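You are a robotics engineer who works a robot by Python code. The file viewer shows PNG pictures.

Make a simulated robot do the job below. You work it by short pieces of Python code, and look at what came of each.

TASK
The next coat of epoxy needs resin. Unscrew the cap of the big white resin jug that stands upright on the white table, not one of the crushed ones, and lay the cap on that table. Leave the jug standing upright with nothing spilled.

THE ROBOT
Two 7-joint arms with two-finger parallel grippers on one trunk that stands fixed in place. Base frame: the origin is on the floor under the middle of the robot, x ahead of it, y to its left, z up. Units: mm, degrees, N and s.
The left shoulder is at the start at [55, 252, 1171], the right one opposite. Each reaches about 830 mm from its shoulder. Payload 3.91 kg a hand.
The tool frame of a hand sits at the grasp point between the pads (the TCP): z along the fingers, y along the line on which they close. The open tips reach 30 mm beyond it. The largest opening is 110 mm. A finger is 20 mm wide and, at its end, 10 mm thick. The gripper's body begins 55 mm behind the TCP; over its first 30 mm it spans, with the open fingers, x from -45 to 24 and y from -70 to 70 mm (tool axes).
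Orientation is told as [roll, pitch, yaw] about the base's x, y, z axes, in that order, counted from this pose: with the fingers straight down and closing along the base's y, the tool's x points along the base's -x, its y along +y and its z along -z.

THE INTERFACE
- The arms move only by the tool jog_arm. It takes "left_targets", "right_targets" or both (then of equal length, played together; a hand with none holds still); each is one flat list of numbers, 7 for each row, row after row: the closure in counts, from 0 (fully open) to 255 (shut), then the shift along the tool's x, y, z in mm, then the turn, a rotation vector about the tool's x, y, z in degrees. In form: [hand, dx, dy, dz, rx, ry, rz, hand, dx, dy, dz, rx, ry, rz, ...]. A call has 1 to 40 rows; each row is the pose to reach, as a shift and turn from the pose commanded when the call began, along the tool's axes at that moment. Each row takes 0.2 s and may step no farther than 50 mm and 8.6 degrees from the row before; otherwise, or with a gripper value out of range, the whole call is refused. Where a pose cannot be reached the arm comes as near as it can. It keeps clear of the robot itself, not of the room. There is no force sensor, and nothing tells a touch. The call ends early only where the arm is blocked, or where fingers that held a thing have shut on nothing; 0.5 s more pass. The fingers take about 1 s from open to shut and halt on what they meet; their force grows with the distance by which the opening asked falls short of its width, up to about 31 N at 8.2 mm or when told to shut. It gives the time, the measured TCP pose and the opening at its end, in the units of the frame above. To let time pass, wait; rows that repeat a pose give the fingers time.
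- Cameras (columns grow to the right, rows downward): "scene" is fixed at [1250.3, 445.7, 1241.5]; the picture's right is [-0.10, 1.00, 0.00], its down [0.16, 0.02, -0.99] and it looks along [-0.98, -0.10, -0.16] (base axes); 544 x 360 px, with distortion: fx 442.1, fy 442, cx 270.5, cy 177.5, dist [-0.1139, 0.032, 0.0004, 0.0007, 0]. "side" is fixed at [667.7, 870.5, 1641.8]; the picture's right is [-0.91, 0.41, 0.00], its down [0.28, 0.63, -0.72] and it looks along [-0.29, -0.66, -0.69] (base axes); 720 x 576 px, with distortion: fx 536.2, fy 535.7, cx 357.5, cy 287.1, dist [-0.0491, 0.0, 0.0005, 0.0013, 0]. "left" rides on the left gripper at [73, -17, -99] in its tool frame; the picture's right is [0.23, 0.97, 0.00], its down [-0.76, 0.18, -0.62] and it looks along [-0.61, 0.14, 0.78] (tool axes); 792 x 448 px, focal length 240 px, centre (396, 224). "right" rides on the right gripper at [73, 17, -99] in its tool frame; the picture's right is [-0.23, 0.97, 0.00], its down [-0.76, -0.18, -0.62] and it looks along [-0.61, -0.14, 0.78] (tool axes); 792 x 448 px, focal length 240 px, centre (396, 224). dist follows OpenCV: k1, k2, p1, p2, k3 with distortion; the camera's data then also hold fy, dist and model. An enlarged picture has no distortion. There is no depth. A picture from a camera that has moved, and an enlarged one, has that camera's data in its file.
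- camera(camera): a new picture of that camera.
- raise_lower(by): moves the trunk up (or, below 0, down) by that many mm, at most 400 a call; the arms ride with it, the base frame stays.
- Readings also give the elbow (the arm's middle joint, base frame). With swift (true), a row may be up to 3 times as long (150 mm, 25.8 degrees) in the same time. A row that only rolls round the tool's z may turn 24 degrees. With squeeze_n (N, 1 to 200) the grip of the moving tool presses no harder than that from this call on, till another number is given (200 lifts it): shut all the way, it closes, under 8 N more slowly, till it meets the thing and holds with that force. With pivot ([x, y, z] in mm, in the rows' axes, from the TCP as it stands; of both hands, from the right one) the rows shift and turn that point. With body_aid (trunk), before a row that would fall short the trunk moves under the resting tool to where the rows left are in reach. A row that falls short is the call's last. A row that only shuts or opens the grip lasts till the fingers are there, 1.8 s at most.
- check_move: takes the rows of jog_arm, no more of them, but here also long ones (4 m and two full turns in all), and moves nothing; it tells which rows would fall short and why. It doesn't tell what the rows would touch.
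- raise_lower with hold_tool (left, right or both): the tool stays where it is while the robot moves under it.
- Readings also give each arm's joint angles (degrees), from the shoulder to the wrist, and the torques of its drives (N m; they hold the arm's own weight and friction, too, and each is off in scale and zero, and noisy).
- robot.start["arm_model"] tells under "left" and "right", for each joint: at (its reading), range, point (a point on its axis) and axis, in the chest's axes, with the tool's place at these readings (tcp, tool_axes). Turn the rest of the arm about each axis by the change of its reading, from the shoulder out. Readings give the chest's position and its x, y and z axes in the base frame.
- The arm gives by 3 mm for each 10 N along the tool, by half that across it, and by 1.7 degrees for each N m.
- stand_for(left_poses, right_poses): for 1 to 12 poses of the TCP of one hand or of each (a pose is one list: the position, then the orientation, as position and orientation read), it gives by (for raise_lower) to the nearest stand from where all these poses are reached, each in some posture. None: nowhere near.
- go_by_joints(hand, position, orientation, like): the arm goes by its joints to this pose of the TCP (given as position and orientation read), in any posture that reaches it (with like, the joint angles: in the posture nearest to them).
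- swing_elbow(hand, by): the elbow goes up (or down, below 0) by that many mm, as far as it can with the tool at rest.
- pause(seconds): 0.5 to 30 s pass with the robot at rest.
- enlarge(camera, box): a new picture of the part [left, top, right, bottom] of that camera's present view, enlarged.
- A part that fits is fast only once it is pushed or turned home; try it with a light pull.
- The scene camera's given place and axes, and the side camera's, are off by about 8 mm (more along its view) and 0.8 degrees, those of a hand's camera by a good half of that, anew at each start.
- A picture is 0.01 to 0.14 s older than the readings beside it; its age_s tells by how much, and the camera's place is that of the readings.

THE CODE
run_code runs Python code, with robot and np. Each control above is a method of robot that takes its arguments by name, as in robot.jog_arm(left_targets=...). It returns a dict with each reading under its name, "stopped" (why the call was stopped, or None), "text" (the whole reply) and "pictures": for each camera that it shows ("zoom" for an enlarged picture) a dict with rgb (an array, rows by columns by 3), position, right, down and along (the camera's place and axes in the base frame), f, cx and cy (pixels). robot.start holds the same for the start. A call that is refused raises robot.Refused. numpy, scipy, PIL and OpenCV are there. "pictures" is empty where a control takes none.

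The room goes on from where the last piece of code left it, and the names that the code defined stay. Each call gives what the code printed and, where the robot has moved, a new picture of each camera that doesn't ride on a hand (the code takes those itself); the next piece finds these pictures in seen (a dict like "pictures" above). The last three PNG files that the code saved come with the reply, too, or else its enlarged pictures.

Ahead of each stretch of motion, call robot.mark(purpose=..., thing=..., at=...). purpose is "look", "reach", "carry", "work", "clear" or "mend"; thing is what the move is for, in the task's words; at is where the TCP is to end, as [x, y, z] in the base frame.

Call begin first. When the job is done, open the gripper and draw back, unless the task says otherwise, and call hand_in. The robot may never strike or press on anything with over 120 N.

Request:
begin()

```text
The code runs in /workdir/runs/start0.
time: 0.0
left_position: [248.2, 353.2, 1244.1]
left_orientation: [0.1, 0.0, 0.0]
left_opening: 109.9
left_joint angles: [40.8, 114.9, 26.6, 126.6, -41.8, 106.7, -133.7]
left_joint torques: [4.07, 9.39, 5.07, -5.26, 0.09, 0.15, 0.04]
left_elbow: [34.7, 549.5, 1326.1]
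right_position: [297.1, 39.3, 1282.0]
right_orientation: [-0.1, -0.1, 0.0]
right_opening: 109.7
right_joint angles: [143.3, 2.7, -65.5, 93.2, -56.3, 110.7, -76.6]
right_joint torques: [12.06, 3.21, 6.22, -3.3, -0.04, -0.02, 0.11]
right_elbow: [337.2, -242.2, 1344.8]
trunk travel left (down, up): [-431.0, 83.0]
chest position: [36.0, 1.1, 1180.0]
chest axes: [[0.9186, -0.0004, -0.3951], [0.0004, 1.0, 0.0], [0.3951, -0.0002, 0.9186]]
at 0 s; pictures: scene, side
```

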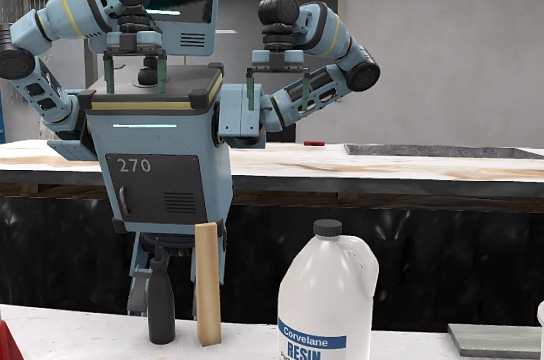

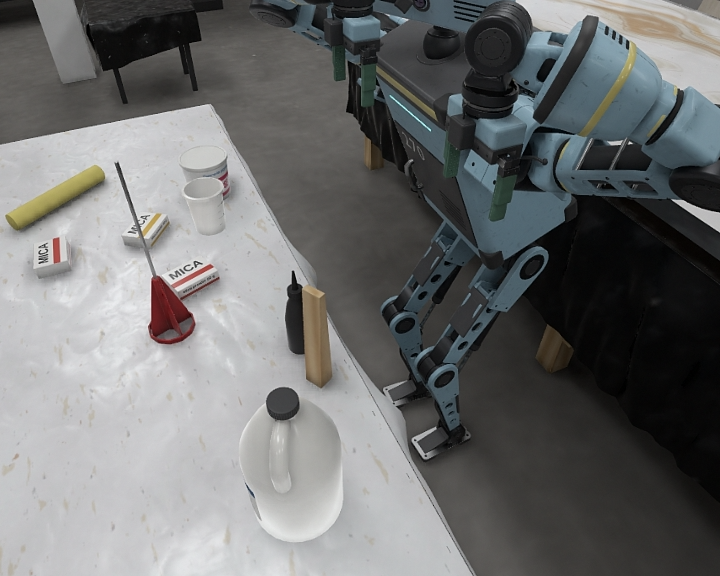

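```python
from PIL import Image
import cv2, json
print(robot.start.keys())
print(robot.start['arm_model'])
def save(p,name):
    Image.fromarray(np.asarray(p['rgb']).astype(np.uint8)).save(name)
for c in ['left','right']:
    r=robot.camera(camera=c)
    p=r['pictures'][c]
    save(p,c+'0.png')
    print({k:v for k,v in p.items() if k!='rgb'})
for c in ['scene','side']:
    print({k:v for k,v in robot.start['pictures'][c].items() if k!='rgb'})
```

```text
dict_keys(['stopped', 'text', 'time', 'left_position', 'left_orientation', 'left_opening', 'left_joint angles', 'left_joint torques', 'left_elbow', 'right_position', 'right_orientation', 'right_opening', 'right_joint angles', 'right_joint torques', 'right_elbow', 'trunk travel left (down, up)', 'chest position', 'chest axes', 'pictures', 'arm_model'])
{'left': {'at': [40.81, 114.89, 26.58, 126.61, -41.84, 106.7, -133.74], 'range': [[-66.0, 170.0], [-23.0, 147.0], [-147.0, 147.0], [2.0, 144.0], [-164.0, 164.0], [-115.0, 115.0], [-172.0, 172.0]], 'point': [[20.0, 182.0, 0.0], [20.0, 252.0, 0.0], [-7.5, 342.6, 31.8], [-59.2, 548.2, 132.8], [-9.8, 498.7, 208.1], [93.5, 354.1, 317.9], [115.2, 354.1, 267.4]], 'axis': [[0.0, -1.0, 0.0], [0.7569, 0.0, 0.6535], [0.275, -0.9071, -0.3185], [0.8688, 0.3764, -0.3217], [-0.4945, 0.6921, -0.5258], [0.6639, 0.6912, 0.2856], [-0.3953, 0.0002, 0.9186]], 'slides': [False, False, False, False, False, False, False], 'tcp': [168.6, 354.1, 143.4], 'tool_axes': [[-0.9186, 0.0002, -0.3953], [0.0002, 1.0, -0.0001], [0.3953, -0.0002, -0.9186]]}, 'right': {'at': [143.34, 2.69, -65.48, 93.16, -56.3, 110.66, -76.57], 'range': [[-66.0, 170.0], [-23.0, 147.0], [-147.0, 147.0], [2.0, 144.0], [-164.0, 164.0], [-115.0, 115.0], [-172.0, 172.0]], 'point': [[20.0, -182.0, 0.0], [20.0, -252.0, 0.0], [79.5,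 -256.7, 80.0], [209.3, -240.4, 275.1], [193.2, -150.8, 322.9], [122.2, 39.3, 372.6], [144.1, 39.3, 322.1]], 'axis': [[0.0, -1.0, 0.0], [0.8022, 0.0, -0.5971], [0.5964, -0.047, 0.8013], [-0.7415, -0.4145, 0.5276], [-0.3398, 0.91, 0.2375], [-0.8928, -0.2326, -0.3859], [0.3967, 0.0, -0.9179]], 'slides': [False, False, False, False, False, False, False], 'tcp': [197.6, 39.3, 198.1], 'tool_axes': [[-0.9179, -0.0003, -0.3967], [-0.0003, 1.0, -0.0001], [0.3967, 0.0, -0.9179]]}}
{'position': array([ 173.8,  337.6, 1341.8]), 'right': array([-0.2255,  0.9742, -0.0011]), 'down': array([0.7616, 0.177 , 0.6234]), 'along': array([ 0.6075,  0.1397, -0.7819]), 'f': 240.3, 'cx': 396.0, 'cy': 224.0, 'age_s': 0.02}
{'position': array([ 224. ,   58.3, 1380.4]), 'right': array([ 2.266e-01,  9.740e-01, -7.000e-04]), 'down': array([ 0.7603, -0.1765,  0.6251]), 'along': array([ 0.6088, -0.1421, -0.7805]), 'f': 240.3, 'cx': 396.0, 'cy': 224.0, 'age_s': 0.039}
{'position': array([1250.3,  445.7, 1241.5]), 'right': array([-0.0986,  0.9951,  0.    ]), 'down': array([ 0.1591,  0.0158, -0.9871]), 'along': array([-0.9823, -0.0974, -0.1598]), 'f': 442.1, 'cx': 270.5, 'cy': 177.5, 'fy': 442.0, 'dist': array([-0.1139,  0.032 ,  0.0004,  0.0007,  0.    ]), 'model': 'radial', 'age_s': 0.08}
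{'position': array([ 667.7,  870.5, 1641.8]), 'right': array([-0.9129,  0.4081,  0.    ]), 'down': array([ 0.2825,  0.632 , -0.7216]), 'along': array([-0.2945, -0.6588, -0.6923]), 'f': 536.2, 'cx': 357.5, 'cy': 287.1, 'fy': 535.7, 'dist': array([-0.0491,  0.    ,  0.0005,  0.0013,  0.    ]), 'model': 'radial', 'age_s': 0.053}
at 0 s; pictures: left0.png, right0.png
```

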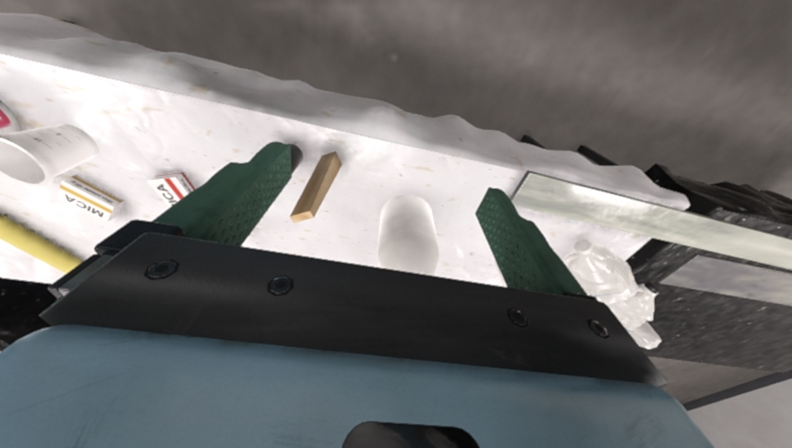

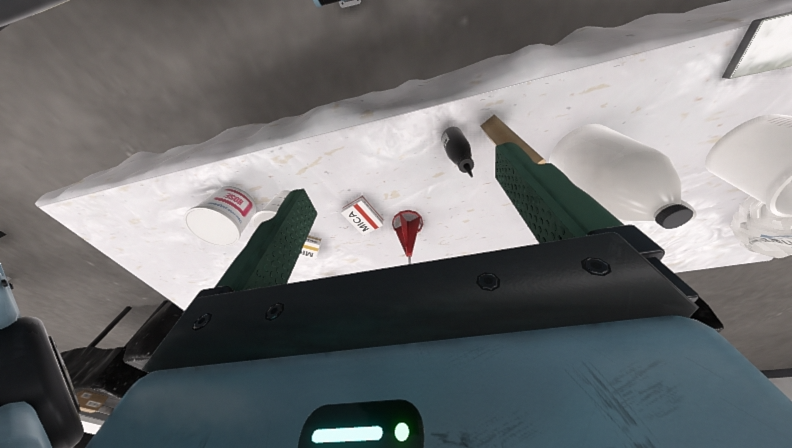

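```python
Z={}
def zoom(c,box,name):
    r=robot.enlarge(camera=c,box=box)
    p=r['pictures']['zoom']; Z[name]=p; save(p,name+'.png')
    print(name,p['rgb'].shape,{k:v for k,v in p.items() if k!='rgb'})
    return p
zoom('scene',[240,200,420,360],'zs');
zoom('side',[190,360,410,560],'zd');
zoom('right',[530,90,792,290],'zr');
```

```text
zs (358, 544, 3) {'position': array([1250.3,  445.7, 1241.5]), 'right': array([-0.0986,  0.9951,  0.    ]), 'down': array([ 0.1591,  0.0158, -0.9871]), 'along': array([-0.9823, -0.0974, -0.1598]), 'f': 956.1, 'cx': 138.9, 'cy': -48.8, 'age_s': 0.08}
zd (579, 720, 3) {'position': array([ 667.7,  870.5, 1641.8]), 'right': array([-0.9129,  0.4081,  0.    ]), 'down': array([ 0.2825,  0.632 , -0.7216]), 'along': array([-0.2945, -0.6588, -0.6923]), 'f': 1511.9, 'cx': 526.2, 'cy': -205.9, 'age_s': 0.053}
zr (448, 792, 3) {'position': array([ 224. ,   58.3, 1380.4]), 'right': array([ 2.266e-01,  9.740e-01, -7.000e-04]), 'down': array([ 0.7603, -0.1765,  0.6251]), 'along': array([ 0.6088, -0.1421, -0.7805]), 'f': 538.3, 'cx': -95.0, 'cy': 300.2, 'age_s': 0.039}
at 0 s; pictures: zs.png, zd.png, zr.png
```

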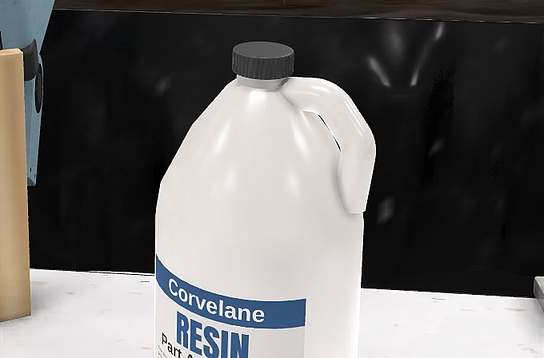

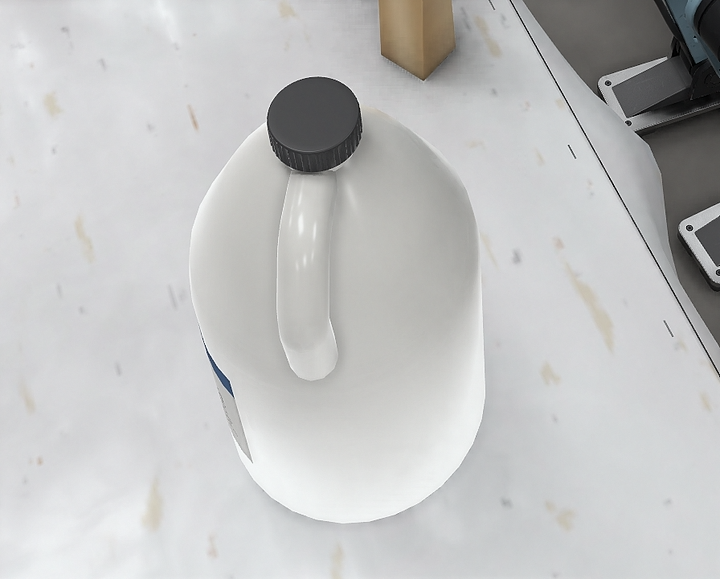

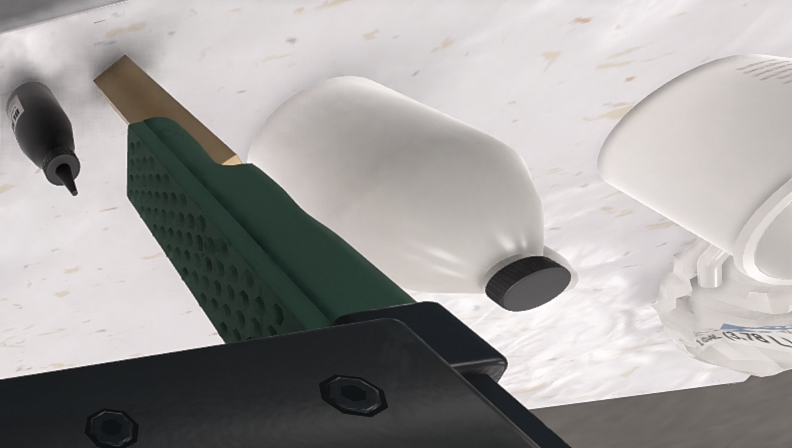

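```python
def ray(p,u,v):
    if 'dist' in p and p.get('dist') is not None:
        K=np.array([[p['f'],0,p['cx']],[0,p.get('fy',p['f']),p['cy']],[0,0,1]])
        x,y=cv2.undistortPoints(np.array([[[u,v]]],float),K,np.array(p['dist']))[0,0]
    else:
        x=(u-p['cx'])/p['f']; y=(v-p['cy'])/p['f']
    d=np.array(p['along'])+x*np.array(p['right'])+y*np.array(p['down'])
    return np.array(p['position'],float),d/np.linalg.norm(d)
def tri(rs):
    A=np.zeros((3,3));b=np.zeros(3)
    for o,d in rs:
        M=np.eye(3)-np.outer(d,d);A+=M;b+=M@o
    X=np.linalg.solve(A,b)
    return X,[round(float(np.linalg.norm(np.cross(X-o,d))),1) for o,d in rs]
def onz(p,u,v,z):
    o,d=ray(p,u,v); return o+d*(z-o[2])/d[2]
def proj(p,X):
    X=np.asarray(X,float)-p['position']
    x=X@p['right']/(X@p['along']); y=X@p['down']/(X@p['along'])
    if p.get('dist') is not None:
        k1,k2,p1,p2,k3=p['dist']; r2=x*x+y*y; s=1+k1*r2+k2*r2*r2
        x,y=x*s+2*p1*x*y+p2*(r2+2*x*x), y*s+p1*(r2+2*y*y)+2*p2*x*y
    return np.array([p['cx']+p['f']*x,p['cy']+p.get('fy',p['f'])*y]).T
np.set_printoptions(precision=1,suppress=True)
rs=[ray(Z['zs'],263.5,49),ray(Z['zd'],313,115),ray(Z['zr'],536,288)]
print('cap top',tri(rs),tri(rs[:2]),tri(rs[1:]),tri(rs[::2]))
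S=robot.start['pictures']['scene'];D=robot.start['pictures']['side']
L0=robot.camera(camera='left')['pictures']['left'];R0=robot.camera(camera='right')['pictures']['right']
print('stick top',tri([ray(S,206,225),ray(D,314,291),ray(L0,303,215)]))
print('bottle tip',tri([ray(S,157,243),ray(D,293,271),ray(R0,472,177)]))
print('stick base corner',tri([ray(S,221,343),ray(D,321,388)]))
zoom('left',[440,130,720,380],'zl');
zoom('right',[640,0,792,290],'zr2');
zoom('scene',[400,250,544,360],'zs2');
```

```text
cap top (array([ 585.2,  469.7, 1058.1]), [6.1, 9.5, 9.9]) (array([ 594.9,  470.5, 1065.3]), [2.6, 2.6]) (array([ 587. ,  470.5, 1052.3]), [8.7, 8.7]) (array([ 571.8,  467.6, 1059. ]), [2.4, 2.4])
stick top (array([ 458.5,  240.8, 1009.8]), [10.0, 11.3, 9.1])
bottle tip (array([468.6, 148.6, 977.8]), [5.7, 7.7, 6.5])
stick base corner (array([481.1, 276.9, 785. ]), [5.7, 5.7])
zl (448, 792, 3) {'position': array([ 173.8,  337.6, 1341.8]), 'right': array([-0.2,  1. , -0. ]), 'down': array([0.8, 0.2, 0.6]), 'along': array([ 0.6,  0.1, -0.8]), 'f': 430.7, 'cx': 82.4, 'cy': 168.4, 'age_s': 0.02}
zr2 (448, 792, 3) {'position': array([ 224. ,   58.3, 1380.4]), 'right': array([ 0.2,  1. , -0. ]), 'down': array([ 0.8, -0.2,  0.6]), 'along': array([ 0.6, -0.1, -0.8]), 'f': 371.3, 'cx': 180.2, 'cy': 346.0, 'age_s': 0.039}
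zs2 (358, 544, 3) {'position': array([1250.3,  445.7, 1241.5]), 'right': array([-0.1,  1. ,  0. ]), 'down': array([ 0.2,  0. , -1. ]), 'along': array([-1. , -0.1, -0.2]), 'f': 1318.7, 'cx': -344.9, 'cy': -218.9, 'age_s': 0.08}
at 0 s; pictures: zl.png, zr2.png, zs2.png
```

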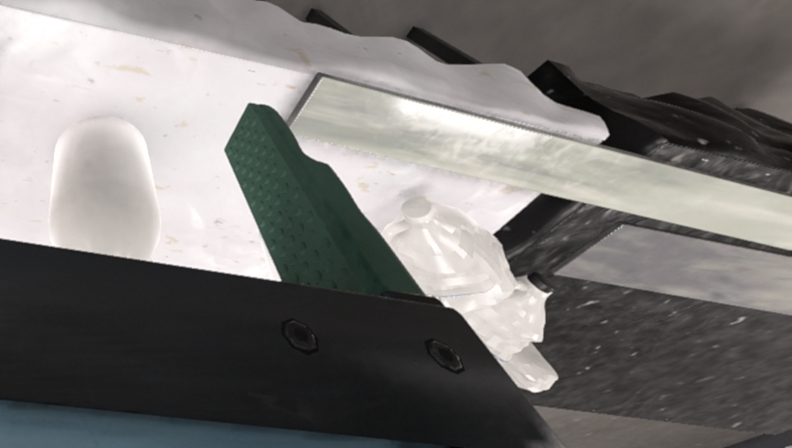

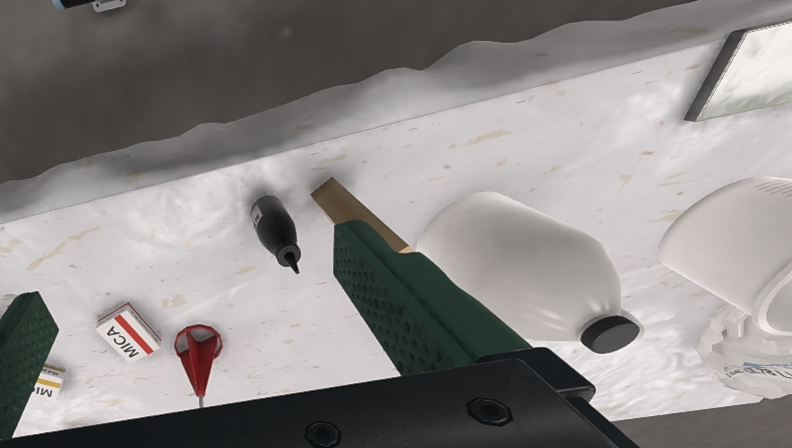

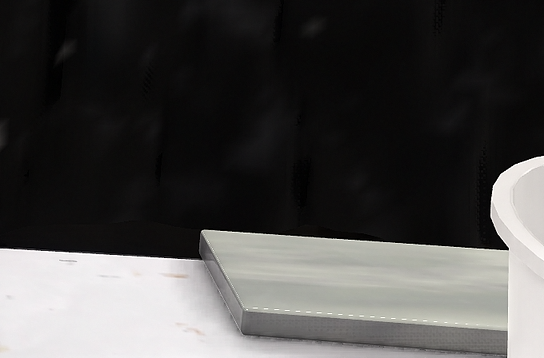

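```python
from scipy.spatial.transform import Rotation as Rot
R0T=np.diag([-1.,1,-1])
def o2R(o): return Rot.from_euler('xyz',o,degrees=True).as_matrix()@R0T
def R2o(R): return Rot.from_matrix(R@R0T).as_euler('xyz',degrees=True)
def Rzy(z,y):
    z=np.array(z,float);z/=np.linalg.norm(z);y=np.array(y,float);y-=z*(y@z);y/=np.linalg.norm(y)
    return np.column_stack([np.cross(y,z),y,z])
def dirv(az,el): 
    a,e=np.radians([az,el]);return np.array([np.cos(a)*np.cos(e),np.sin(a)*np.cos(e),np.sin(e)])
def sf(l=None,r=None):
    kw={}
    if l: kw['left_poses']=[list(map(float,p))+list(map(float,R2o(R))) for p,R in l]
    if r: kw['right_poses']=[list(map(float,p))+list(map(float,R2o(R))) for p,R in r]
    try:
        return robot.stand_for(**kw)
    except robot.Refused as e: return {'text':'REF '+str(e)}
print(sf(l=[([585,470,1050],R0T)]))
for P in [[585,470,1040],[560,435,1000],[540,410,950],[520,380,950],[500,350,1000]]:
  for el in [0,-20,-45,-89]:
    R=Rzy(dirv(54,el),dirv(144,0))
    print(P,el,sf(r=[(P,R)])['text'])
```

```text
{'stopped': None, 'text': 'by: 0.0', 'by': 0.0, 'pictures': {}}
code4:22: UserWarning: Gimbal lock detected. Setting third angle to zero since it is not possible to uniquely determine all angles.
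  print(P,el,sf(r=[(P,R)])['text'])
[585, 470, 1040] 0 by: None
[585, 470, 1040] -20 by: None
[585, 470, 1040] -45 by: None
[585, 470, 1040] -89 by: None
[560, 435, 1000] 0 by: None
[560, 435, 1000] -20 by: None
[560, 435, 1000] -45 by: None
[560, 435, 1000] -89 by: None
[540, 410, 950] 0 by: None
[540, 410, 950] -20 by: None
[540, 410, 950] -45 by: None
[540, 410, 950] -89 by: None
[520, 380, 950] 0 by: None
[520, 380, 950] -20 by: None
[520, 380, 950] -45 by: None
[520, 380, 950] -89 by: None
[500, 350, 1000] 0 by: None
[500, 350, 1000] -20 by: None
[500, 350, 1000] -45 by: None
[500, 350, 1000] -89 by: None
at 0 s; pictures: scene, side
```

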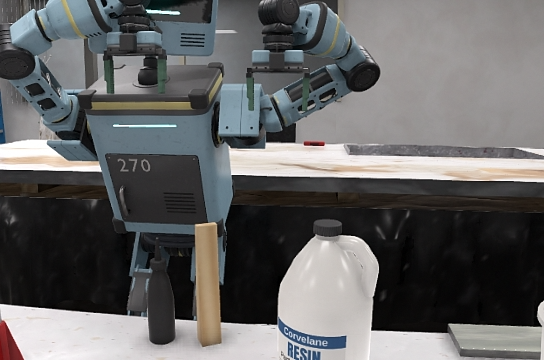

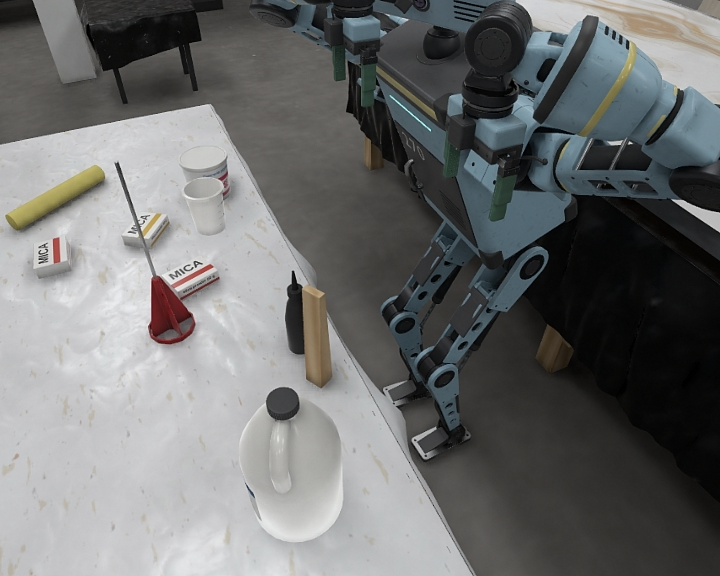

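```python
import warnings; warnings.filterwarnings('ignore')
from scipy.optimize import least_squares
AM=robot.start['arm_model']
CH=(np.array(robot.start['chest position'],float),np.array(robot.start['chest axes'],float).T)
def rotm(a,t):
    K=np.array([[0,-a[2],a[1]],[a[2],0,-a[0]],[-a[1],a[0],0]]);return np.eye(3)+np.sin(t)*K+(1-np.cos(t))*K@K
MM={}
for h in AM:
    m=AM[h]; ax=np.array(m['axis']);ax/=np.linalg.norm(ax,axis=1)[:,None]
    U,_,V=np.linalg.svd(np.array(m['tool_axes']).T)
    MM[h]=dict(at=np.array(m['at']),rg=np.array(m['range']),pt=np.array(m['point']),ax=ax,tcp=np.array(m['tcp']),R=U@V)
def fk(h,q,ch=None,pts=False):
    ch=ch or CH;m=MM[h];R=np.eye(3);t=np.zeros(3);P=[]
    for i in range(7):
        P.append(R@m['pt'][i]+t)
        Ri=rotm(m['ax'][i],np.radians(q[i]-m['at'][i]));ti=m['pt'][i]-Ri@m['pt'][i]
        t=R@ti+t;R=R@Ri
    p=ch[0]+ch[1]@(R@m['tcp']+t);Rt=ch[1]@R@m['R']
    if pts: return p,Rt,np.array([ch[0]+ch[1]@x for x in P])
    return p,Rt
def ik(h,p,R,q0,ch=None,w=0.002,marg=2):
    m=MM[h];lo=m['rg'][:,0]+marg;hi=m['rg'][:,1]-marg;q0=np.clip(q0,lo+.01,hi-.01)
    def f(q):
        pp,RR=fk(h,q,ch)
        return np.r_[pp-p,Rot.from_matrix(RR@R.T).as_rotvec()*200,w*(q-q0)]
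    s=least_squares(f,q0,bounds=(lo,hi),max_nfev=60)
    return s.x,np.linalg.norm(s.fun[:6])
print(fk('left',robot.start['left_joint angles'],pts=True))
print(fk('right',robot.start['right_joint angles'],pts=True))
for x in [450,520,585,650]:
  for name,R,z in [('down',R0T,1050),('h60',Rzy(dirv(60,-5),dirv(150,0)),1000),('h90',Rzy(dirv(90,-5),dirv(180,0)),1000),('h75-30',Rzy(dirv(75,-30),dirv(165,0)),1000)]:
    out=[]
    for y in range(50,500,50):
        out.append((y,sf(r=[([x,y,z],R)]).get('by')))
    print(x,name,[o for o in out if o[1] is not None])
```

```text
(array([ 247.6,  355. , 1245.2]), array([[-1.,  0., -0.],
       [ 0.,  1., -0.],
       [ 0., -0., -1.]]), array([[  54.4,  183.1, 1172.1],
       [  54.5,  253.1, 1172.1],
       [  41.8,  343.7, 1212.2],
       [  34.3,  549.3, 1325.4],
       [ 109.4,  499.7, 1375.1],
       [ 247.6,  355.1, 1435.2],
       [ 247.6,  355. , 1380.2]]))
(array([ 295.9,   40.1, 1283.6]), array([[-1., -0.,  0.],
       [-0.,  1., -0.],
       [-0., -0., -1.]]), array([[  54.3, -180.9, 1172.1],
       [  54.3, -250.9, 1172.1],
       [ 140.6, -255.7, 1222. ],
       [ 337. , -239.5, 1349.8],
       [ 341.1, -149.9, 1400. ],
       [ 295.6,   40.3, 1473.7],
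       [ 295.8,   40.2, 1418.6]]))
450 down [(50, 0.0), (100, 0.0), (150, 0.0)]
450 h60 [(50, 0.0), (100, 0.0), (150, 0.0), (200, 0.0), (250, 0.0), (300, 0.0), (350, 0.0)]
450 h90 [(50, 0.0), (100, 0.0), (150, 0.0), (200, 0.0), (250, -100.0), (300, -200.0), (350, -100.0)]
450 h75-30 [(50, 0.0), (100, 0.0), (150, 0.0), (200, 0.0), (250, 0.0), (300, -100.0)]
520 down [(50, 0.0), (100, 0.0)]
520 h60 [(50, 0.0), (100, 0.0), (150, 0.0), (200, 0.0), (250, -100.0), (300, -200.0)]
520 h90 [(50, 0.0), (100, 0.0), (150, -100.0), (200, -100.0), (250, -200.0), (300, -200.0)]
520 h75-30 [(50, 0.0), (100, 0.0), (150, 0.0), (200, -100.0), (250, -100.0), (300, -100.0)]
585 down []
585 h60 [(50, 0.0), (100, 0.0), (150, -100.0), (200, -100.0), (250, -200.0), (300, -200.0)]
585 h90 [(50, -200.0), (100, -200.0), (150, -300.0), (200, -300.0), (250, -200.0)]
585 h75-30 [(50, 0.0), (100, -100.0), (150, -100.0), (200, -100.0), (250, -100.0)]
650 down []
650 h60 [(50, -100.0), (100, -100.0), (150, -200.0), (200, -200.0), (250, -200.0)]
650 h90 [(50, -300.0), (100, -300.0), (150, -300.0), (200, -300.0)]
650 h75-30 [(50, -100.0), (100, -100.0), (150, -100.0), (200, -100.0)]
at 0 s; pictures: scene, side
```

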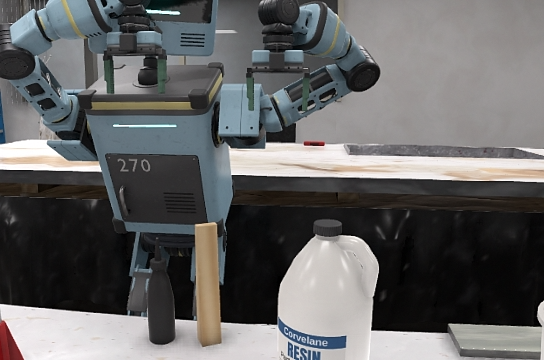

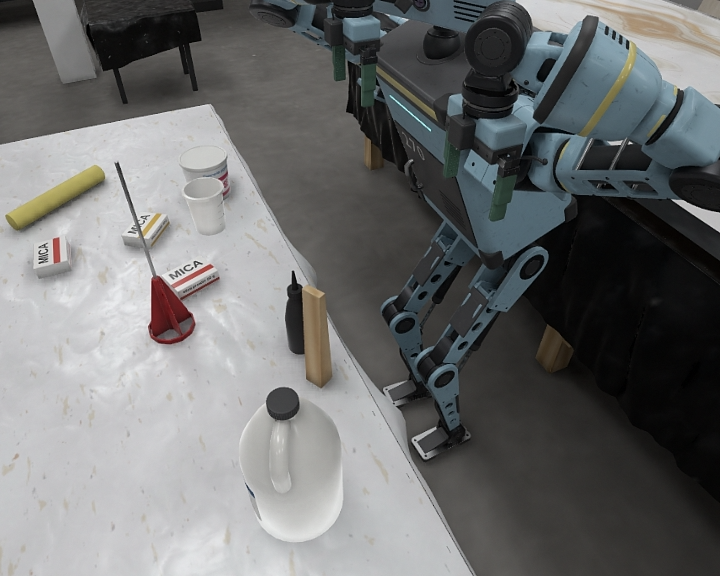

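```python
zoom('scene',[295,208,385,268],'zs_cap');
zoom('scene',[235,60,325,120],'zs_lf');
zoom('side',[415,130,535,226],'zd_lf');
for n in ['zs_lf','zd_lf']:
    p=np.array(robot.start['left_position']);R=o2R(robot.start['left_orientation'])
    im=np.ascontiguousarray(Z[n]['rgb']).astype(np.uint8).copy()
    for sx in (-10,10):
        for y in (-65,-55,55,65):
            u=proj(Z[n],p+R@[sx,y,30]);print(n,sx,y,u)
            cv2.circle(im,tuple(int(round(a)) for a in u),2,(255,0,0),-1)
    Image.fromarray(im).save(n+'.png')
```

```text
zs_cap (358, 544, 3) {'position': array([1250.3,  445.7, 1241.5]), 'right': array([-0.1,  1. ,  0. ]), 'down': array([ 0.2,  0. , -1. ]), 'along': array([-1. , -0.1, -0.2]), 'f': 2593.9, 'cx': -139.9, 'cy': -179.1, 'age_s': 0.08}
zs_lf (358, 544, 3) {'position': array([1250.3,  445.7, 1241.5]), 'right': array([-0.1,  1. ,  0. ]), 'down': array([ 0.2,  0. , -1. ]), 'along': array([-1. , -0.1, -0.2]), 'f': 2593.9, 'cx': 215.6, 'cy': 696.6, 'age_s': 0.08}
zd_lf (579, 720, 3) {'position': array([ 667.7,  870.5, 1641.8]), 'right': array([-0.9,  0.4,  0. ]), 'down': array([ 0.3,  0.6, -0.7]), 'along': array([-0.3, -0.7, -0.7]), 'f': 3178.5, 'cx': -341.1, 'cy': 941.3, 'age_s': 0.053}
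zs_lf -10 -65 [ 62.1 349.2]
zs_lf -10 -55 [ 87.9 349.2]
zs_lf -10 55 [375.5 349.5]
zs_lf -10 65 [401.9 349.5]
zs_lf 10 -65 [ 70.1 347.8]
zs_lf 10 -55 [ 95.4 347.8]
zs_lf 10 55 [377.4 348.1]
zs_lf 10 65 [403.4 348.1]
zd_lf -10 -65 [199.9 246.5]
zd_lf -10 -55 [220.7 266. ]
zd_lf -10 55 [475.1 503.8]
zd_lf -10 65 [500.8 527.8]
zd_lf 10 -65 [267.9 229.3]
zd_lf 10 -55 [289.1 248.5]
zd_lf 10 55 [548.3 482.6]
zd_lf 10 65 [574.5 506.3]
at 0 s; pictures: zs_cap.png, zs_lf.png, zd_lf.png
```

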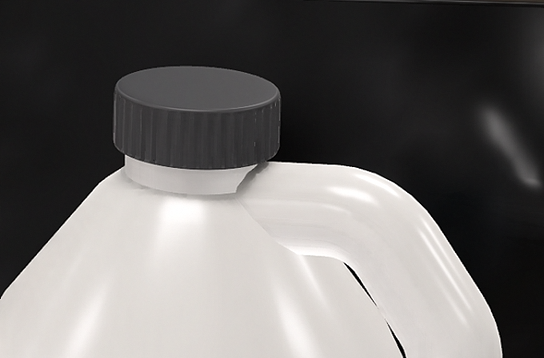

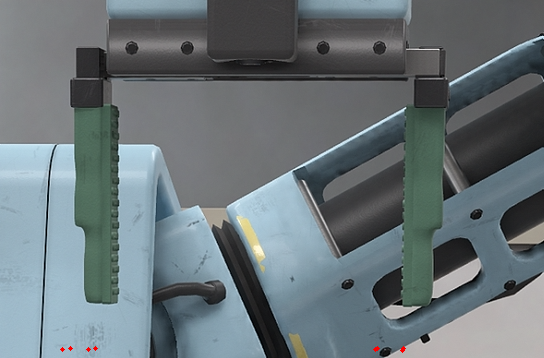

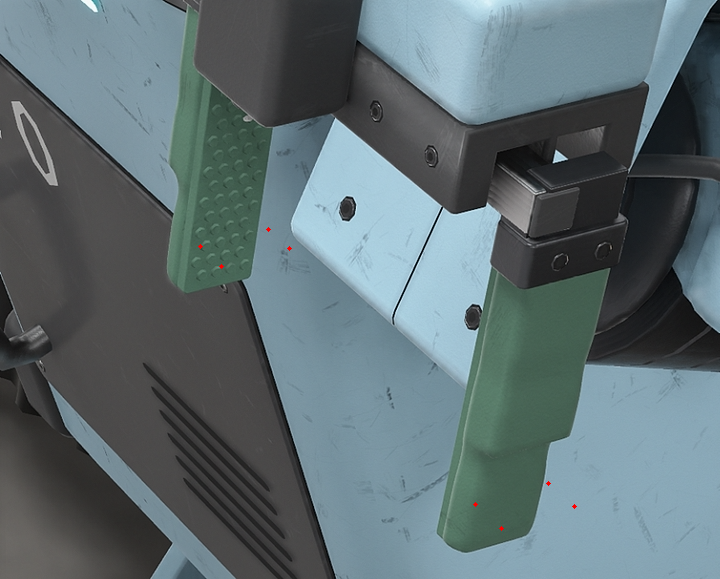

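```python
zoom('scene',[92,50,182,110],'zs_rf');
zoom('side',[295,35,415,131],'zd_rf');
zoom('side',[240,260,400,396],'zd_st');
```

```text
zs_rf (358, 544, 3) {'position': array([1250.3,  445.7, 1241.5]), 'right': array([-0.1,  1. ,  0. ]), 'down': array([ 0.2,  0. , -1. ]), 'along': array([-1. , -0.1, -0.2]), 'f': 2504.1, 'cx': 1045.0, 'cy': 743.5, 'age_s': 0.08}
zd_rf (579, 720, 3) {'position': array([ 667.7,  870.5, 1641.8]), 'right': array([-0.9,  0.4,  0. ]), 'down': array([ 0.3,  0.6, -0.7]), 'along': array([-0.3, -0.7, -0.7]), 'f': 3145.7, 'cx': 375.8, 'cy': 1499.4, 'age_s': 0.053}
zd_st (579, 720, 3) {'position': array([ 667.7,  870.5, 1641.8]), 'right': array([-0.9,  0.4,  0. ]), 'down': array([ 0.3,  0.6, -0.7]), 'along': array([-0.3, -0.7, -0.7]), 'f': 2268.3, 'cx': 519.8, 'cy': 115.1, 'age_s': 0.053}
at 0 s; pictures: zs_rf.png, zd_rf.png, zd_st.png
```

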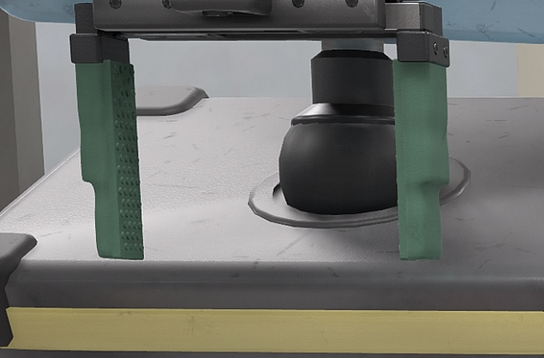

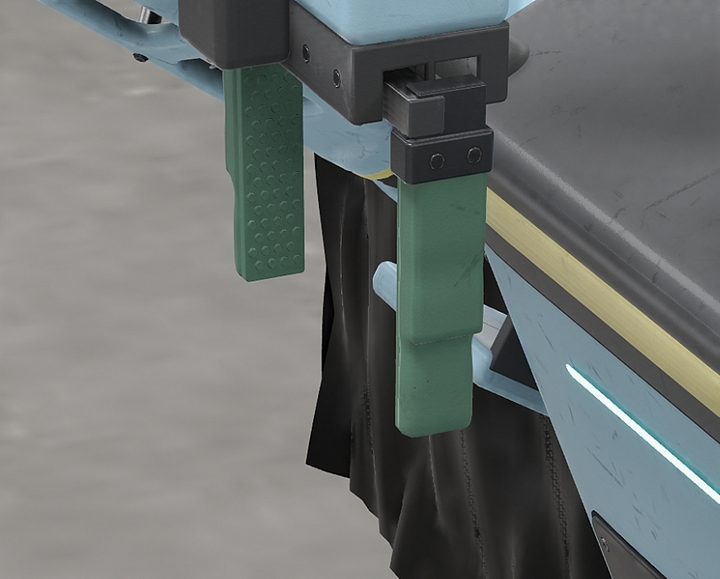

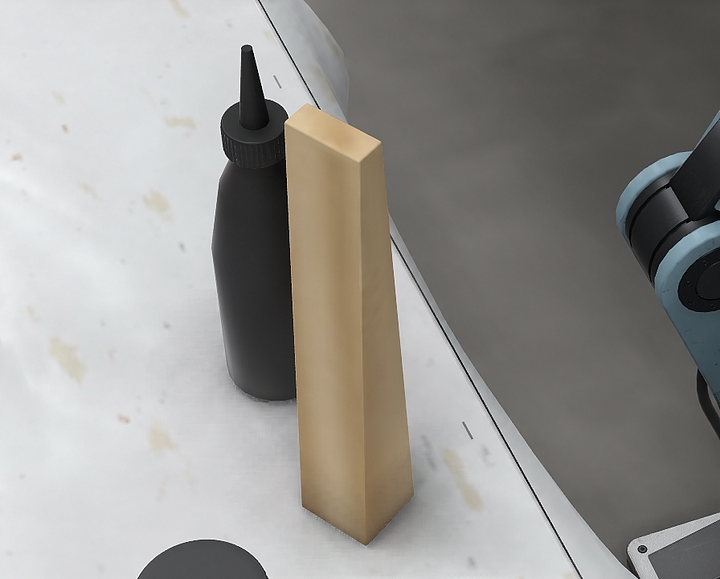

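```python
zoom('scene',[110,215,290,355],'zs_st');
zoom('left',[240,125,520,265],'zl_st');
zoom('right',[280,100,560,260],'zr_st');
```

```text
zs_st (358, 544, 3) {'position': array([1250.3,  445.7, 1241.5]), 'right': array([-0.1,  1. ,  0. ]), 'down': array([ 0.2,  0. , -1. ]), 'along': array([-1. , -0.1, -0.2]), 'f': 1085.2, 'cx': 451.4, 'cy': -92.2, 'age_s': 0.08}
zl_st (448, 792, 3) {'position': array([ 173.8,  337.6, 1341.8]), 'right': array([-0.2,  1. , -0. ]), 'down': array([0.8, 0.2, 0.6]), 'along': array([ 0.6,  0.1, -0.8]), 'f': 679.8, 'cx': 441.3, 'cy': 306.0, 'age_s': 0.02}
zr_st (448, 792, 3) {'position': array([ 224. ,   58.3, 1380.4]), 'right': array([ 0.2,  1. , -0. ]), 'down': array([ 0.8, -0.2,  0.6]), 'along': array([ 0.6, -0.1, -0.8]), 'f': 672.9, 'cx': 328.8, 'cy': 347.2, 'age_s': 0.039}
at 0 s; pictures: zs_st.png, zl_st.png, zr_st.png
```

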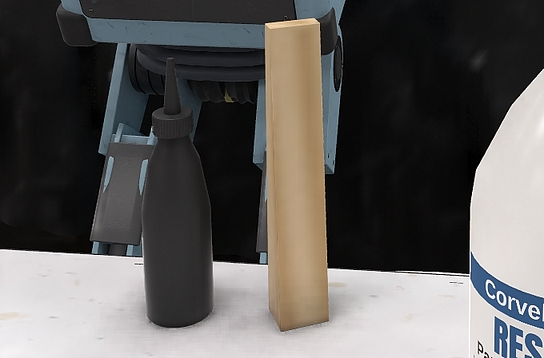

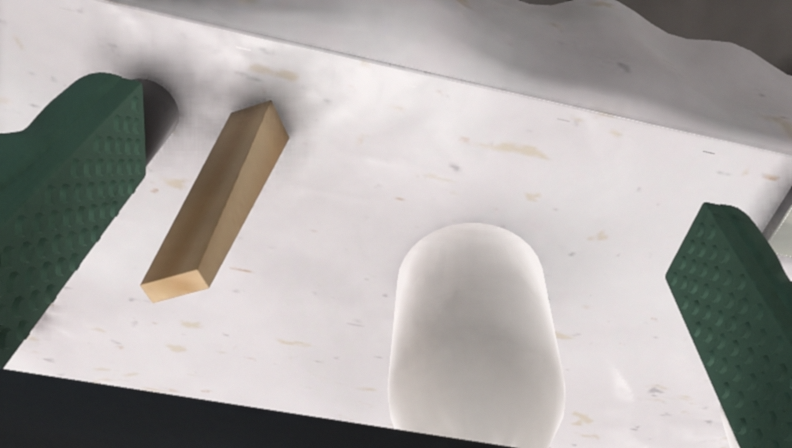

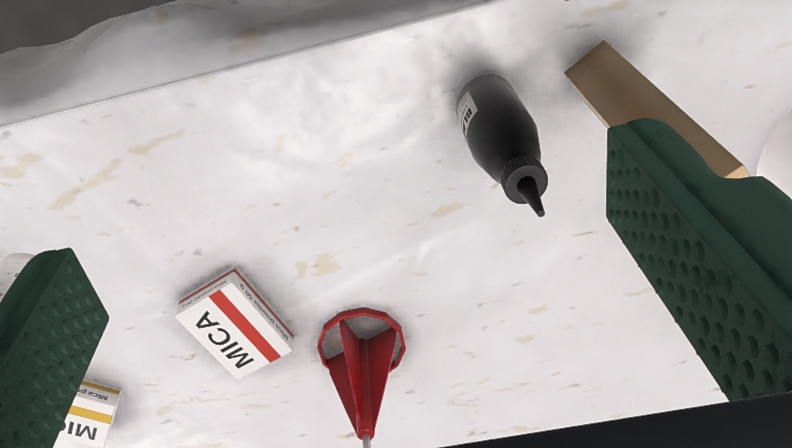

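```python
LP=np.array(robot.start['left_position']);LR=o2R(robot.start['left_orientation'])
RP=np.array(robot.start['right_position']);RR_=o2R(robot.start['right_orientation'])
cams=['scene','side','left','right']
def camof(n): return {'s':'scene','d':'side','l':'left','r':'right'}[n[1]]
known=[('zs_lf',LP+LR@[0,-60,30],(101.5,304)),('zs_lf',LP+LR@[0,60,30],(417,306)),
('zd_lf',LP+LR@[0,-55,30],(218,286)),('zd_lf',LP+LR@[0,64.5,30],(494,545)),
('zs_rf',RP+RR_@[0,-60,30],(120,259)),('zs_rf',RP+RR_@[0,60,30],(420,260)),
('zd_rf',RP+RR_@[0,-55,30],(275,277)),('zd_rf',RP+RR_@[0,64.5,30],(439,433))]
for t,u,v in zip([(10,-55,30),(-10,-55,30),(10,55,30),(-10,55,30)],[(141,82),(145,172),(704,203),(666,277)],[(71,248),(109,318),(609,127),(607,215)]):
    known+= [('zl_st',LP+LR@t,u),('zr_st',RP+RR_@t,v)]
obs={'A':{'zd_st':(302,506),'zs_st':(281,331)},
'B':{'zd_st':(366,545),'zs_st':(329,320),'zl_st':(289,137)},
'C':{'zd_st':(413,494),'zl_st':(271,100),'zr_st':(604,40)},
'D':{'zs_st':(269,309),'zl_st':(231,113),'zr_st':(565,72)},
'At':{'zd_st':(285,122),'zs_st':(268,28),'zl_st':(154,303)},
'Bt':{'zd_st':(360,162),'zs_st':(320,23),'zl_st':(210,287)},
'Ct':{'zd_st':(382,142),'zs_st':(315,18),'zl_st':(198,269)},
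'Dt':{'zd_st':(307,103),'zs_st':(265,23),'zl_st':(141,286)},
'tip':{'zd_st':(246,47),'zs_st':(170,58),'zr_st':(541,214)},
'cap':{'zs_cap':(197,88),'zd':(313,115),'zr':(536,288)}}
def corr(p,c):
    q=dict(p);B=np.column_stack([p['right'],p['down'],p['along']])
    q['position']=np.array(p['position'])+B@c[:3]
    B2=B@Rot.from_rotvec(np.radians(c[3:])).as_matrix()
    q['right'],q['down'],q['along']=B2.T;return q
def bundle():
    global CAL,PT
    names=list(obs)
    X0=np.array([tri([ray(Z[n],*u) for n,u in obs[k].items()])[0] for k in names])
    def f(x):
        C={c:x[6*i:6*i+6] for i,c in enumerate(cams)};X=x[24:].reshape(-1,3);r=[]
        for c in cams:
            s=np.array([5,5,8,.5,.5,.5])*(1 if c in('scene','side') else .55);r+=list(C[c]/s)
        for n,P,u in known:
            p=corr(Z[n],C[camof(n)]);d=np.linalg.norm(P-p['position'])
            r+=list((proj(p,P)-u)/max(1.,0.6*p['f']/d))
        for k,P in zip(names,X):
            for n,u in obs[k].items():
                r+=list((proj(corr(Z[n],C[camof(n)]),P)-u)/1.5)
        return np.array(r)
    s=least_squares(f,np.r_[np.zeros(24),X0.ravel()])
    CAL={c:s.x[6*i:6*i+6] for i,c in enumerate(cams)};PT=dict(zip(names,s.x[24:].reshape(-1,3)))
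    sd=np.sqrt(np.diag(np.linalg.inv(s.jac.T@s.jac)))[24:].reshape(-1,3)
    print('rms',np.sqrt(np.mean(s.fun**2)),np.abs(s.fun).max());print(CAL)
    for k,d in zip(names,sd): print(k,PT[k],d)
bundle()
def C(n): return corr(Z[n],CAL[camof(n)])
Z['zs0']=S;Z['zd0']=D;Z['zl0']=L0;Z['zr0']=R0
zt=np.mean([PT[k][2] for k in 'ABCD']);print('table',zt)
p=C('zs_cap');d=(PT['cap']-p['position'])@p['along'];print('cap dia',168*d/p['f']/np.sqrt(1+((197-p['cx'])/p['f'])**2))
print('table edge',[onz(C('zd0'),*u,zt) for u in [(212,104),(330,325),(463,575)]])
print('far edge',[onz(C('zr0'),*u,zt) for u in [(680,272),(760,263),(180,308)]])
print('mixer',onz(C('zd0'),172,328,zt),'bucket base',[onz(C('zr'),*u,zt) for u in [(598,165),(640,103),(740,56)]])
print('slab',onz(C('zs2'),243,334,zt))
print('handle end',tri([ray(C('zd'),313,378),ray(C('zs'),358,211)]))
```

```text
rms 0.6319516296302521 2.562578797275203
{'scene': array([-0.4,  3.4,  4.4, -0.7, -0.4, -0.6]), 'side': array([ 8. , -0.6, -4.2,  0.4,  0. , -0.2]), 'left': array([ 1.2,  3.6, 11.3,  0.1, -0.1,  0.1]), 'right': array([-3. ,  2.4,  7.3, -0.1, -0.1,  0.4])}
A [486.7 233.  764. ] [1.7 1.4 1.8]
B [466.9 266.4 764. ] [1.5 1.2 1.5]
C [435.8 247.8 763.9] [1.4 1.2 1.8]
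D [455.6 214.5 763.8] [1.5 1.2 1.5]
At [ 475.   225.3 1005.9] [1.  0.9 1. ]
Bt [ 455.2  259.2 1005.6] [1.  0.9 1. ]
Ct [ 442.9  252.3 1005.9] [0.9 0.9 1. ]
Dt [ 463.   218.7 1006.2] [1.  0.9 1. ]
tip [465.7 142.3 975.9] [1.  0.9 1. ]
cap [ 584.5  463.4 1052.4] [1.3 1.  1.1]
table 763.9283938160823
cap dia 43.570685726155716
table edge [array([  375.1, -1121.4,   763.9]), array([386.9, 114.4, 763.9]), array([395.3, 682.4, 763.9])]
far edge [array([1202.5,  964.1,  763.9]), array([1214.1, 1233.3,  763.9]), array([  955. , -1125.1,   763.9])]
mixer [712.3 -19.  763.9] bucket base [array([700.6, 810.2, 763.9]), array([624.9, 815. , 763.9]), array([591.3, 889.5, 763.9])]
slab [467.9 729.9 763.9]
handle end (array([617.4, 531.8, 949. ]), [1.4, 1.4])
at 0 s; pictures: none, as the robot has not moved
```

```python
from scipy.spatial.transform import Slerp
CAP=PT['cap'].copy()
def Ry(yaw): return o2R([0,0,yaw])
def rows(p0,R0,poses):
    out=[]
    for g,p,R in poses:
        out+=[float(g)]+list(map(float,R0.T@(np.array(p)-p0)))+list(map(float,np.degrees(Rot.from_matrix(R0.T@R).as_rotvec())))
    return out
for yaw in [0,-30,-60]:
    q=np.array(robot.start['left_joint angles'])
    for s in np.linspace(0,1,15):
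        q,e=ik('left',LP+(CAP+[0,0,16]-LP)*s,Ry(yaw*s),q)
    print(yaw,q,e,fk('left',q,pts=True)[2][3])
for yaw in [0,-30,-60,-90]:
    r=rows(LP,LR,[(0,CAP+[0,0,70],Ry(yaw)),(0,CAP+[0,0,16],Ry(yaw))])
    for a in (90,180,270,330):
        r+=r[7:13]+[-(yaw+a)]
    print(yaw,robot.check_move(left_targets=r)['text'])
```

```text
0 [ -43.2  130.5   62.9   63.2  -72.7   89.2 -170. ] 0.0006811657761081247 [ 276.9  488.5 1254. ]
-30 [ -49.2  122.8   77.4   83.3  -90.    90.2 -170. ] 71.40628863926901 [ 251.8  517.  1227.4]
-60 [ -10.   145.     5.2  106.6  -94.4   33.1 -170. ] 135.89550677371741 [ 230.1  441.7 1384.8]
0 every row is in reach
-30 left hand would fall short: row 1, 2, 3 (row 1: joint 6, 7 at its end (1 is at the shoulder); short by 114.0 mm and 10.0 degrees; another posture of the arm reaches the last pose; with body_aid the robot looks for a place from which the rows are in reach)
-60 left hand would fall short: row 1, 2, 3 (row 1: joint 6, 7 at its end (1 is at the shoulder); short by 188.0 mm and 30.0 degrees; another posture of the arm reaches the last pose; with body_aid the robot looks for a place from which the rows are in reach)
-90 left hand would fall short: row 1, 2, 3 (row 1: joint 6, 7 at its end (1 is at the shoulder); short by 229.0 mm and 55.0 degrees; another posture of the arm reaches the last pose; with body_aid the robot looks for a place from which the rows are in reach)
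at 0 s; pictures: scene, side
```

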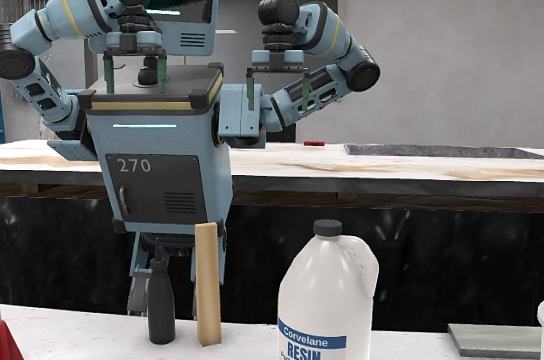

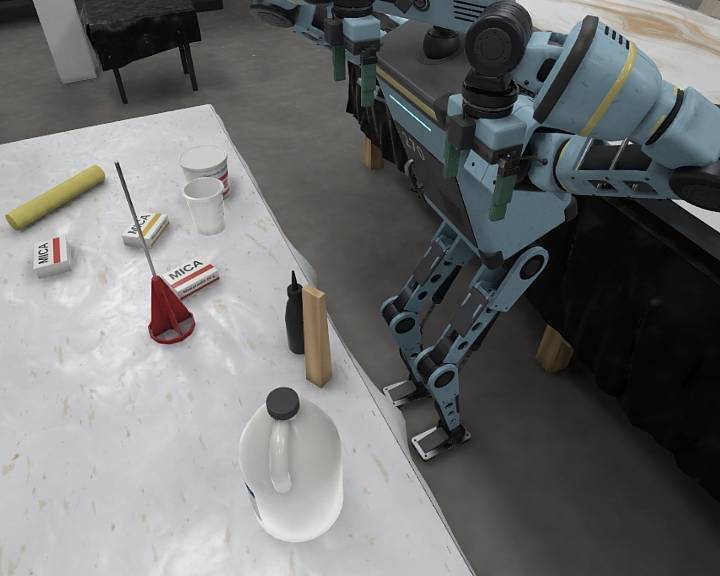

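```python
def step(h,p,R,q,ch=None):
    # damped min-norm step
    q=np.array(q,float)
    for _ in range(8):
        pp,RR=fk(h,q,ch);e=np.r_[p-pp,Rot.from_matrix(R@RR.T).as_rotvec()*200];J=np.zeros((6,7))
        for i in range(7):
            d=np.zeros(7);d[i]=.01;p2,R2=fk(h,q+d,ch);J[:,i]=np.r_[p2-pp,Rot.from_matrix(R2@RR.T).as_rotvec()*200]/.01
        q=q+J.T@np.linalg.solve(J@J.T+.01*np.eye(6),e)
    return q,np.linalg.norm(e)
for yaw in [0,10,20,30]:
    q=np.array(robot.start['left_joint angles'])
    for s in np.linspace(0,1,25):
        q,e=step('left',LP+(CAP+[0,0,16]-LP)*s,Ry(yaw*s),q)
    print(yaw,q,e,fk('left',q,pts=True)[2][3])
    r=rows(LP,LR,[(0,CAP+[0,0,70],Ry(yaw)),(0,CAP+[0,0,16],Ry(yaw))])
    for a in (90,180,270,300,320,340,360,380):
        r+=r[7:13]+[-(yaw+a)]
    print(yaw,robot.check_move(left_targets=r)['text'])
for P in ([480,630,780],[490,610,780],[470,600,780]):
    r=rows(LP,LR,[(0,CAP+[0,0,70],Ry(20)),(0,np.array(P)+[0,0,300],Ry(90)),(0,P,Ry(120))])
    print(P,robot.check_move(left_targets=r)['text'])
```

```text
0 [ -30.8  138.2   34.    63.2  -52.6   78.1 -175.8] 2.569396314198985e-13 [ 279.3  462.1 1304.1]
0 left hand would fall short: row 9, 10 (row 9: joint 2, 7 at its end (1 is at the shoulder); short by 1.0 mm and 4.0 degrees; another posture of the arm reaches the last pose; with body_aid the robot looks for a place from which the rows are in reach)
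10 [ -30.4  138.7   32.9   63.2  -51.7   77.6 -166.1] 2.2173595882666159e-13 [ 279.6  460.5 1306. ]
10 left hand would fall short: row 9, 10 (row 9: joint 2, 7 at its end (1 is at the shoulder); short by 1.0 mm and 14.0 degrees; another posture of the arm reaches the last pose; with body_aid the robot looks for a place from which the rows are in reach)
20 [ -30.1  139.1   31.8   63.2  -50.7   77.2 -156.5] 2.351964136148935e-13 [ 279.9  458.9 1308. ]
20 left hand would fall short: row 8, 9, 10 (row 8: joint 2, 7 at its end (1 is at the shoulder); short by 1.0 mm and 4.0 degrees; another posture of the arm reaches the last pose; with body_aid the robot looks for a place from which the rows are in reach)
30 [ -29.7  139.6   30.6   63.2  -49.7   76.7 -146.9] 3.352242364145341e-13 [ 280.3  457.1 1310. ]
Traceback (most recent call last):
  File "code11", line 19, in <module>
    print(yaw,robot.check_move(left_targets=r)['text'])
              ~~~~~~~~~~~~~~~~^^^^^^^^^^^^^^^^
Refused: -410 is not a number from -400 to 400
at 0 s; pictures: scene, side
```

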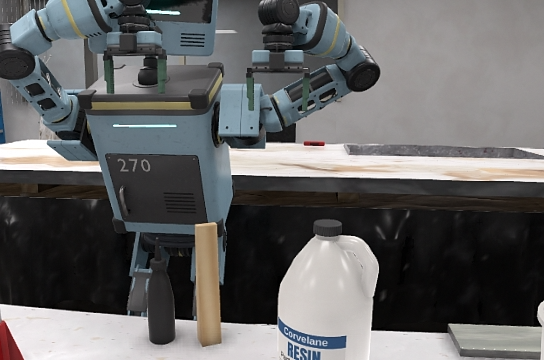

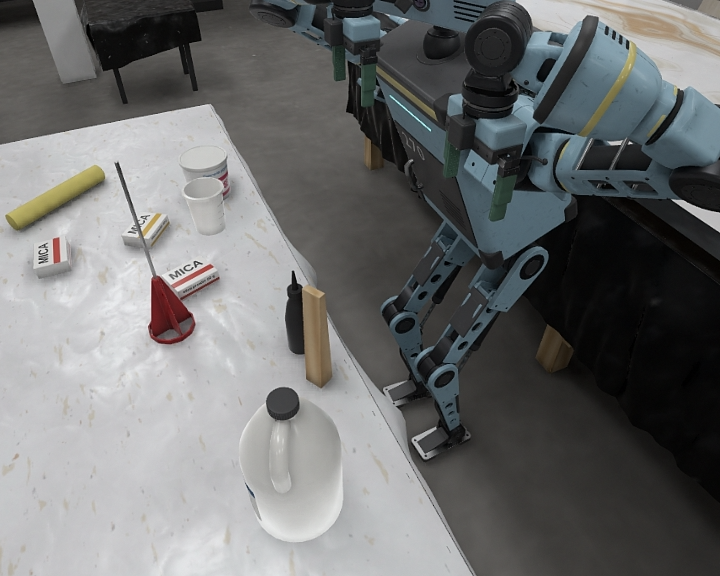

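```python
CMD={'left':[LP.copy(),LR.copy(),0.],'right':[RP.copy(),RR_.copy(),0.]}
LOG=[]
def g_of(w): return float(np.clip(255*(1-w/110.),0,255))
def show(r,hs=('left',)):
    print('t',r.get('time'),'stopped',r['stopped'])
    for h in hs: print(h,r[h+'_position'],r[h+'_orientation'],'open',r[h+'_opening'],'\n q',r[h+'_joint angles'],'\n tq',r[h+'_joint torques'],'elbow',r[h+'_elbow'])
    print(' chest',r.get('chest position'))
def play(h,poses,**kw):
    global last
    p0,R0_,_=CMD[h]
    r=robot.jog_arm(**{h+'_targets':rows(p0,R0_,poses)},**kw)
    g,p,R=poses[-1];CMD[h]=[np.array(p,float),R,g];last=r;LOG.append(r);show(r,(h,))
    if r['stopped'] or 'short' in r['text']: print(r['text'])
    return r
def bez(P,s):
    P=[np.array(p,float) for p in P]
    while len(P)>1: P=[a+(b-a)*s for a,b in zip(P,P[1:])]
    return P[0]
def path(h,via,R1,g1=None,v=42,w=7.5,nmin=2):
    p0,R0_,g0=CMD[h];g1=g0 if g1 is None else g1
    P=[p0]+list(via);ss=np.linspace(0,1,200);pts=np.array([bez(P,s) for s in ss]);L=np.r_[0,np.cumsum(np.linalg.norm(np.diff(pts,axis=0),axis=1))]
    rv=Rot.from_matrix(R0_.T@R1).as_rotvec();ang=np.degrees(np.linalg.norm(rv))
    n=max(nmin,int(np.ceil(1.35*max(L[-1]/v,ang/w))));out=[]
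    for i in range(1,n+1):
        t=i/n;u=.3*t+.7*(3*t*t-2*t**3)
        s=np.interp(u*L[-1],L,ss) if L[-1]>1e-6 else u
        out.append((g0+(g1-g0)*u,bez(P,s),R0_@Rot.from_rotvec(rv*u).as_matrix()))
    return out
hov=CAP+[0,0,48]
ps=path('left',[hov+[-40,-13,110],hov],Ry(15),g_of(68))
print(len(ps),robot.check_move(left_targets=rows(LP,LR,ps))['text'])
robot.mark(purpose='reach',thing='cap of the big white resin jug',at=list(map(float,CAP+[0,0,16])))
r=play('left',ps)
print(r['text'])
Z['zl1']=robot.camera(camera='left')['pictures']['left'];save(Z['zl1'],'zl1.png')
zoom('scene',[270,170,390,250],'zs_h');zoom('side',[220,330,350,434],'zd_h');
```

```text
13 every row is in reach
t 3.1 stopped None
left [583.4, 465.5, 1100.2] [-0.2, -0.1, 14.9] open 69.1 
 q [-30.6, 136.6, 40.6, 61.1, -56.6, 84.2, -160.4] 
 tq [18.67, 5.79, 6.01, -3.99, 0.01, 0.07, 0.07] elbow [273.0, 466.4, 1304.0]
 chest [35.9, 1.2, 1180.3]
time: 3.1
left_position: [583.4, 465.5, 1100.2]
left_orientation: [-0.2, -0.1, 14.9]
left_opening: 69.1
left_joint angles: [-30.6, 136.6, 40.6, 61.1, -56.6, 84.2, -160.4]
left_joint torques: [18.67, 5.79, 6.01, -3.99, 0.01, 0.07, 0.07]
left_elbow: [273.0, 466.4, 1304.0]
right_position: [297.1, 39.4, 1282.0]
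right_orientation: [-0.1, -0.1, 0.0]
right_opening: 109.7
right_joint angles: [143.3, 2.7, -65.5, 93.2, -56.3, 110.6, -76.5]
right_joint torques: [12.4, 3.78, 6.42, -2.91, 0.0, -0.02, 0.12]
right_elbow: [337.2, -242.2, 1344.8]
left joints allow a turn about the tool's z of: [10.0, -340.0]
trunk travel left (down, up): [-431.0, 83.0]
chest position: [35.9, 1.2, 1180.3]
chest axes: [[0.9189, -0.0001, -0.3946], [0.0, 1.0, -0.0001], [0.3946, 0.0001, 0.9189]]
zs_h (358, 544, 3) {'position': array([1250.3,  445.7, 1241.5]), 'right': array([-0.1,  1. ,  0. ]), 'down': array([ 0.2,  0. , -1. ]), 'along': array([-1. , -0.1, -0.2]), 'f': 1960.9, 'cx': 5.3, 'cy': 33.3, 'age_s': 0.115}
zd_h (579, 720, 3) {'position': array([ 667.7,  870.5, 1641.8]), 'right': array([-0.9,  0.4,  0. ]), 'down': array([ 0.3,  0.6, -0.7]), 'along': array([-0.3, -0.7, -0.7]), 'f': 2944.8, 'cx': 761.2, 'cy': -235.5, 'age_s': 0.088}
at 3 s; pictures: scene, side, zl1.png, zs_h.png, zd_h.png
```

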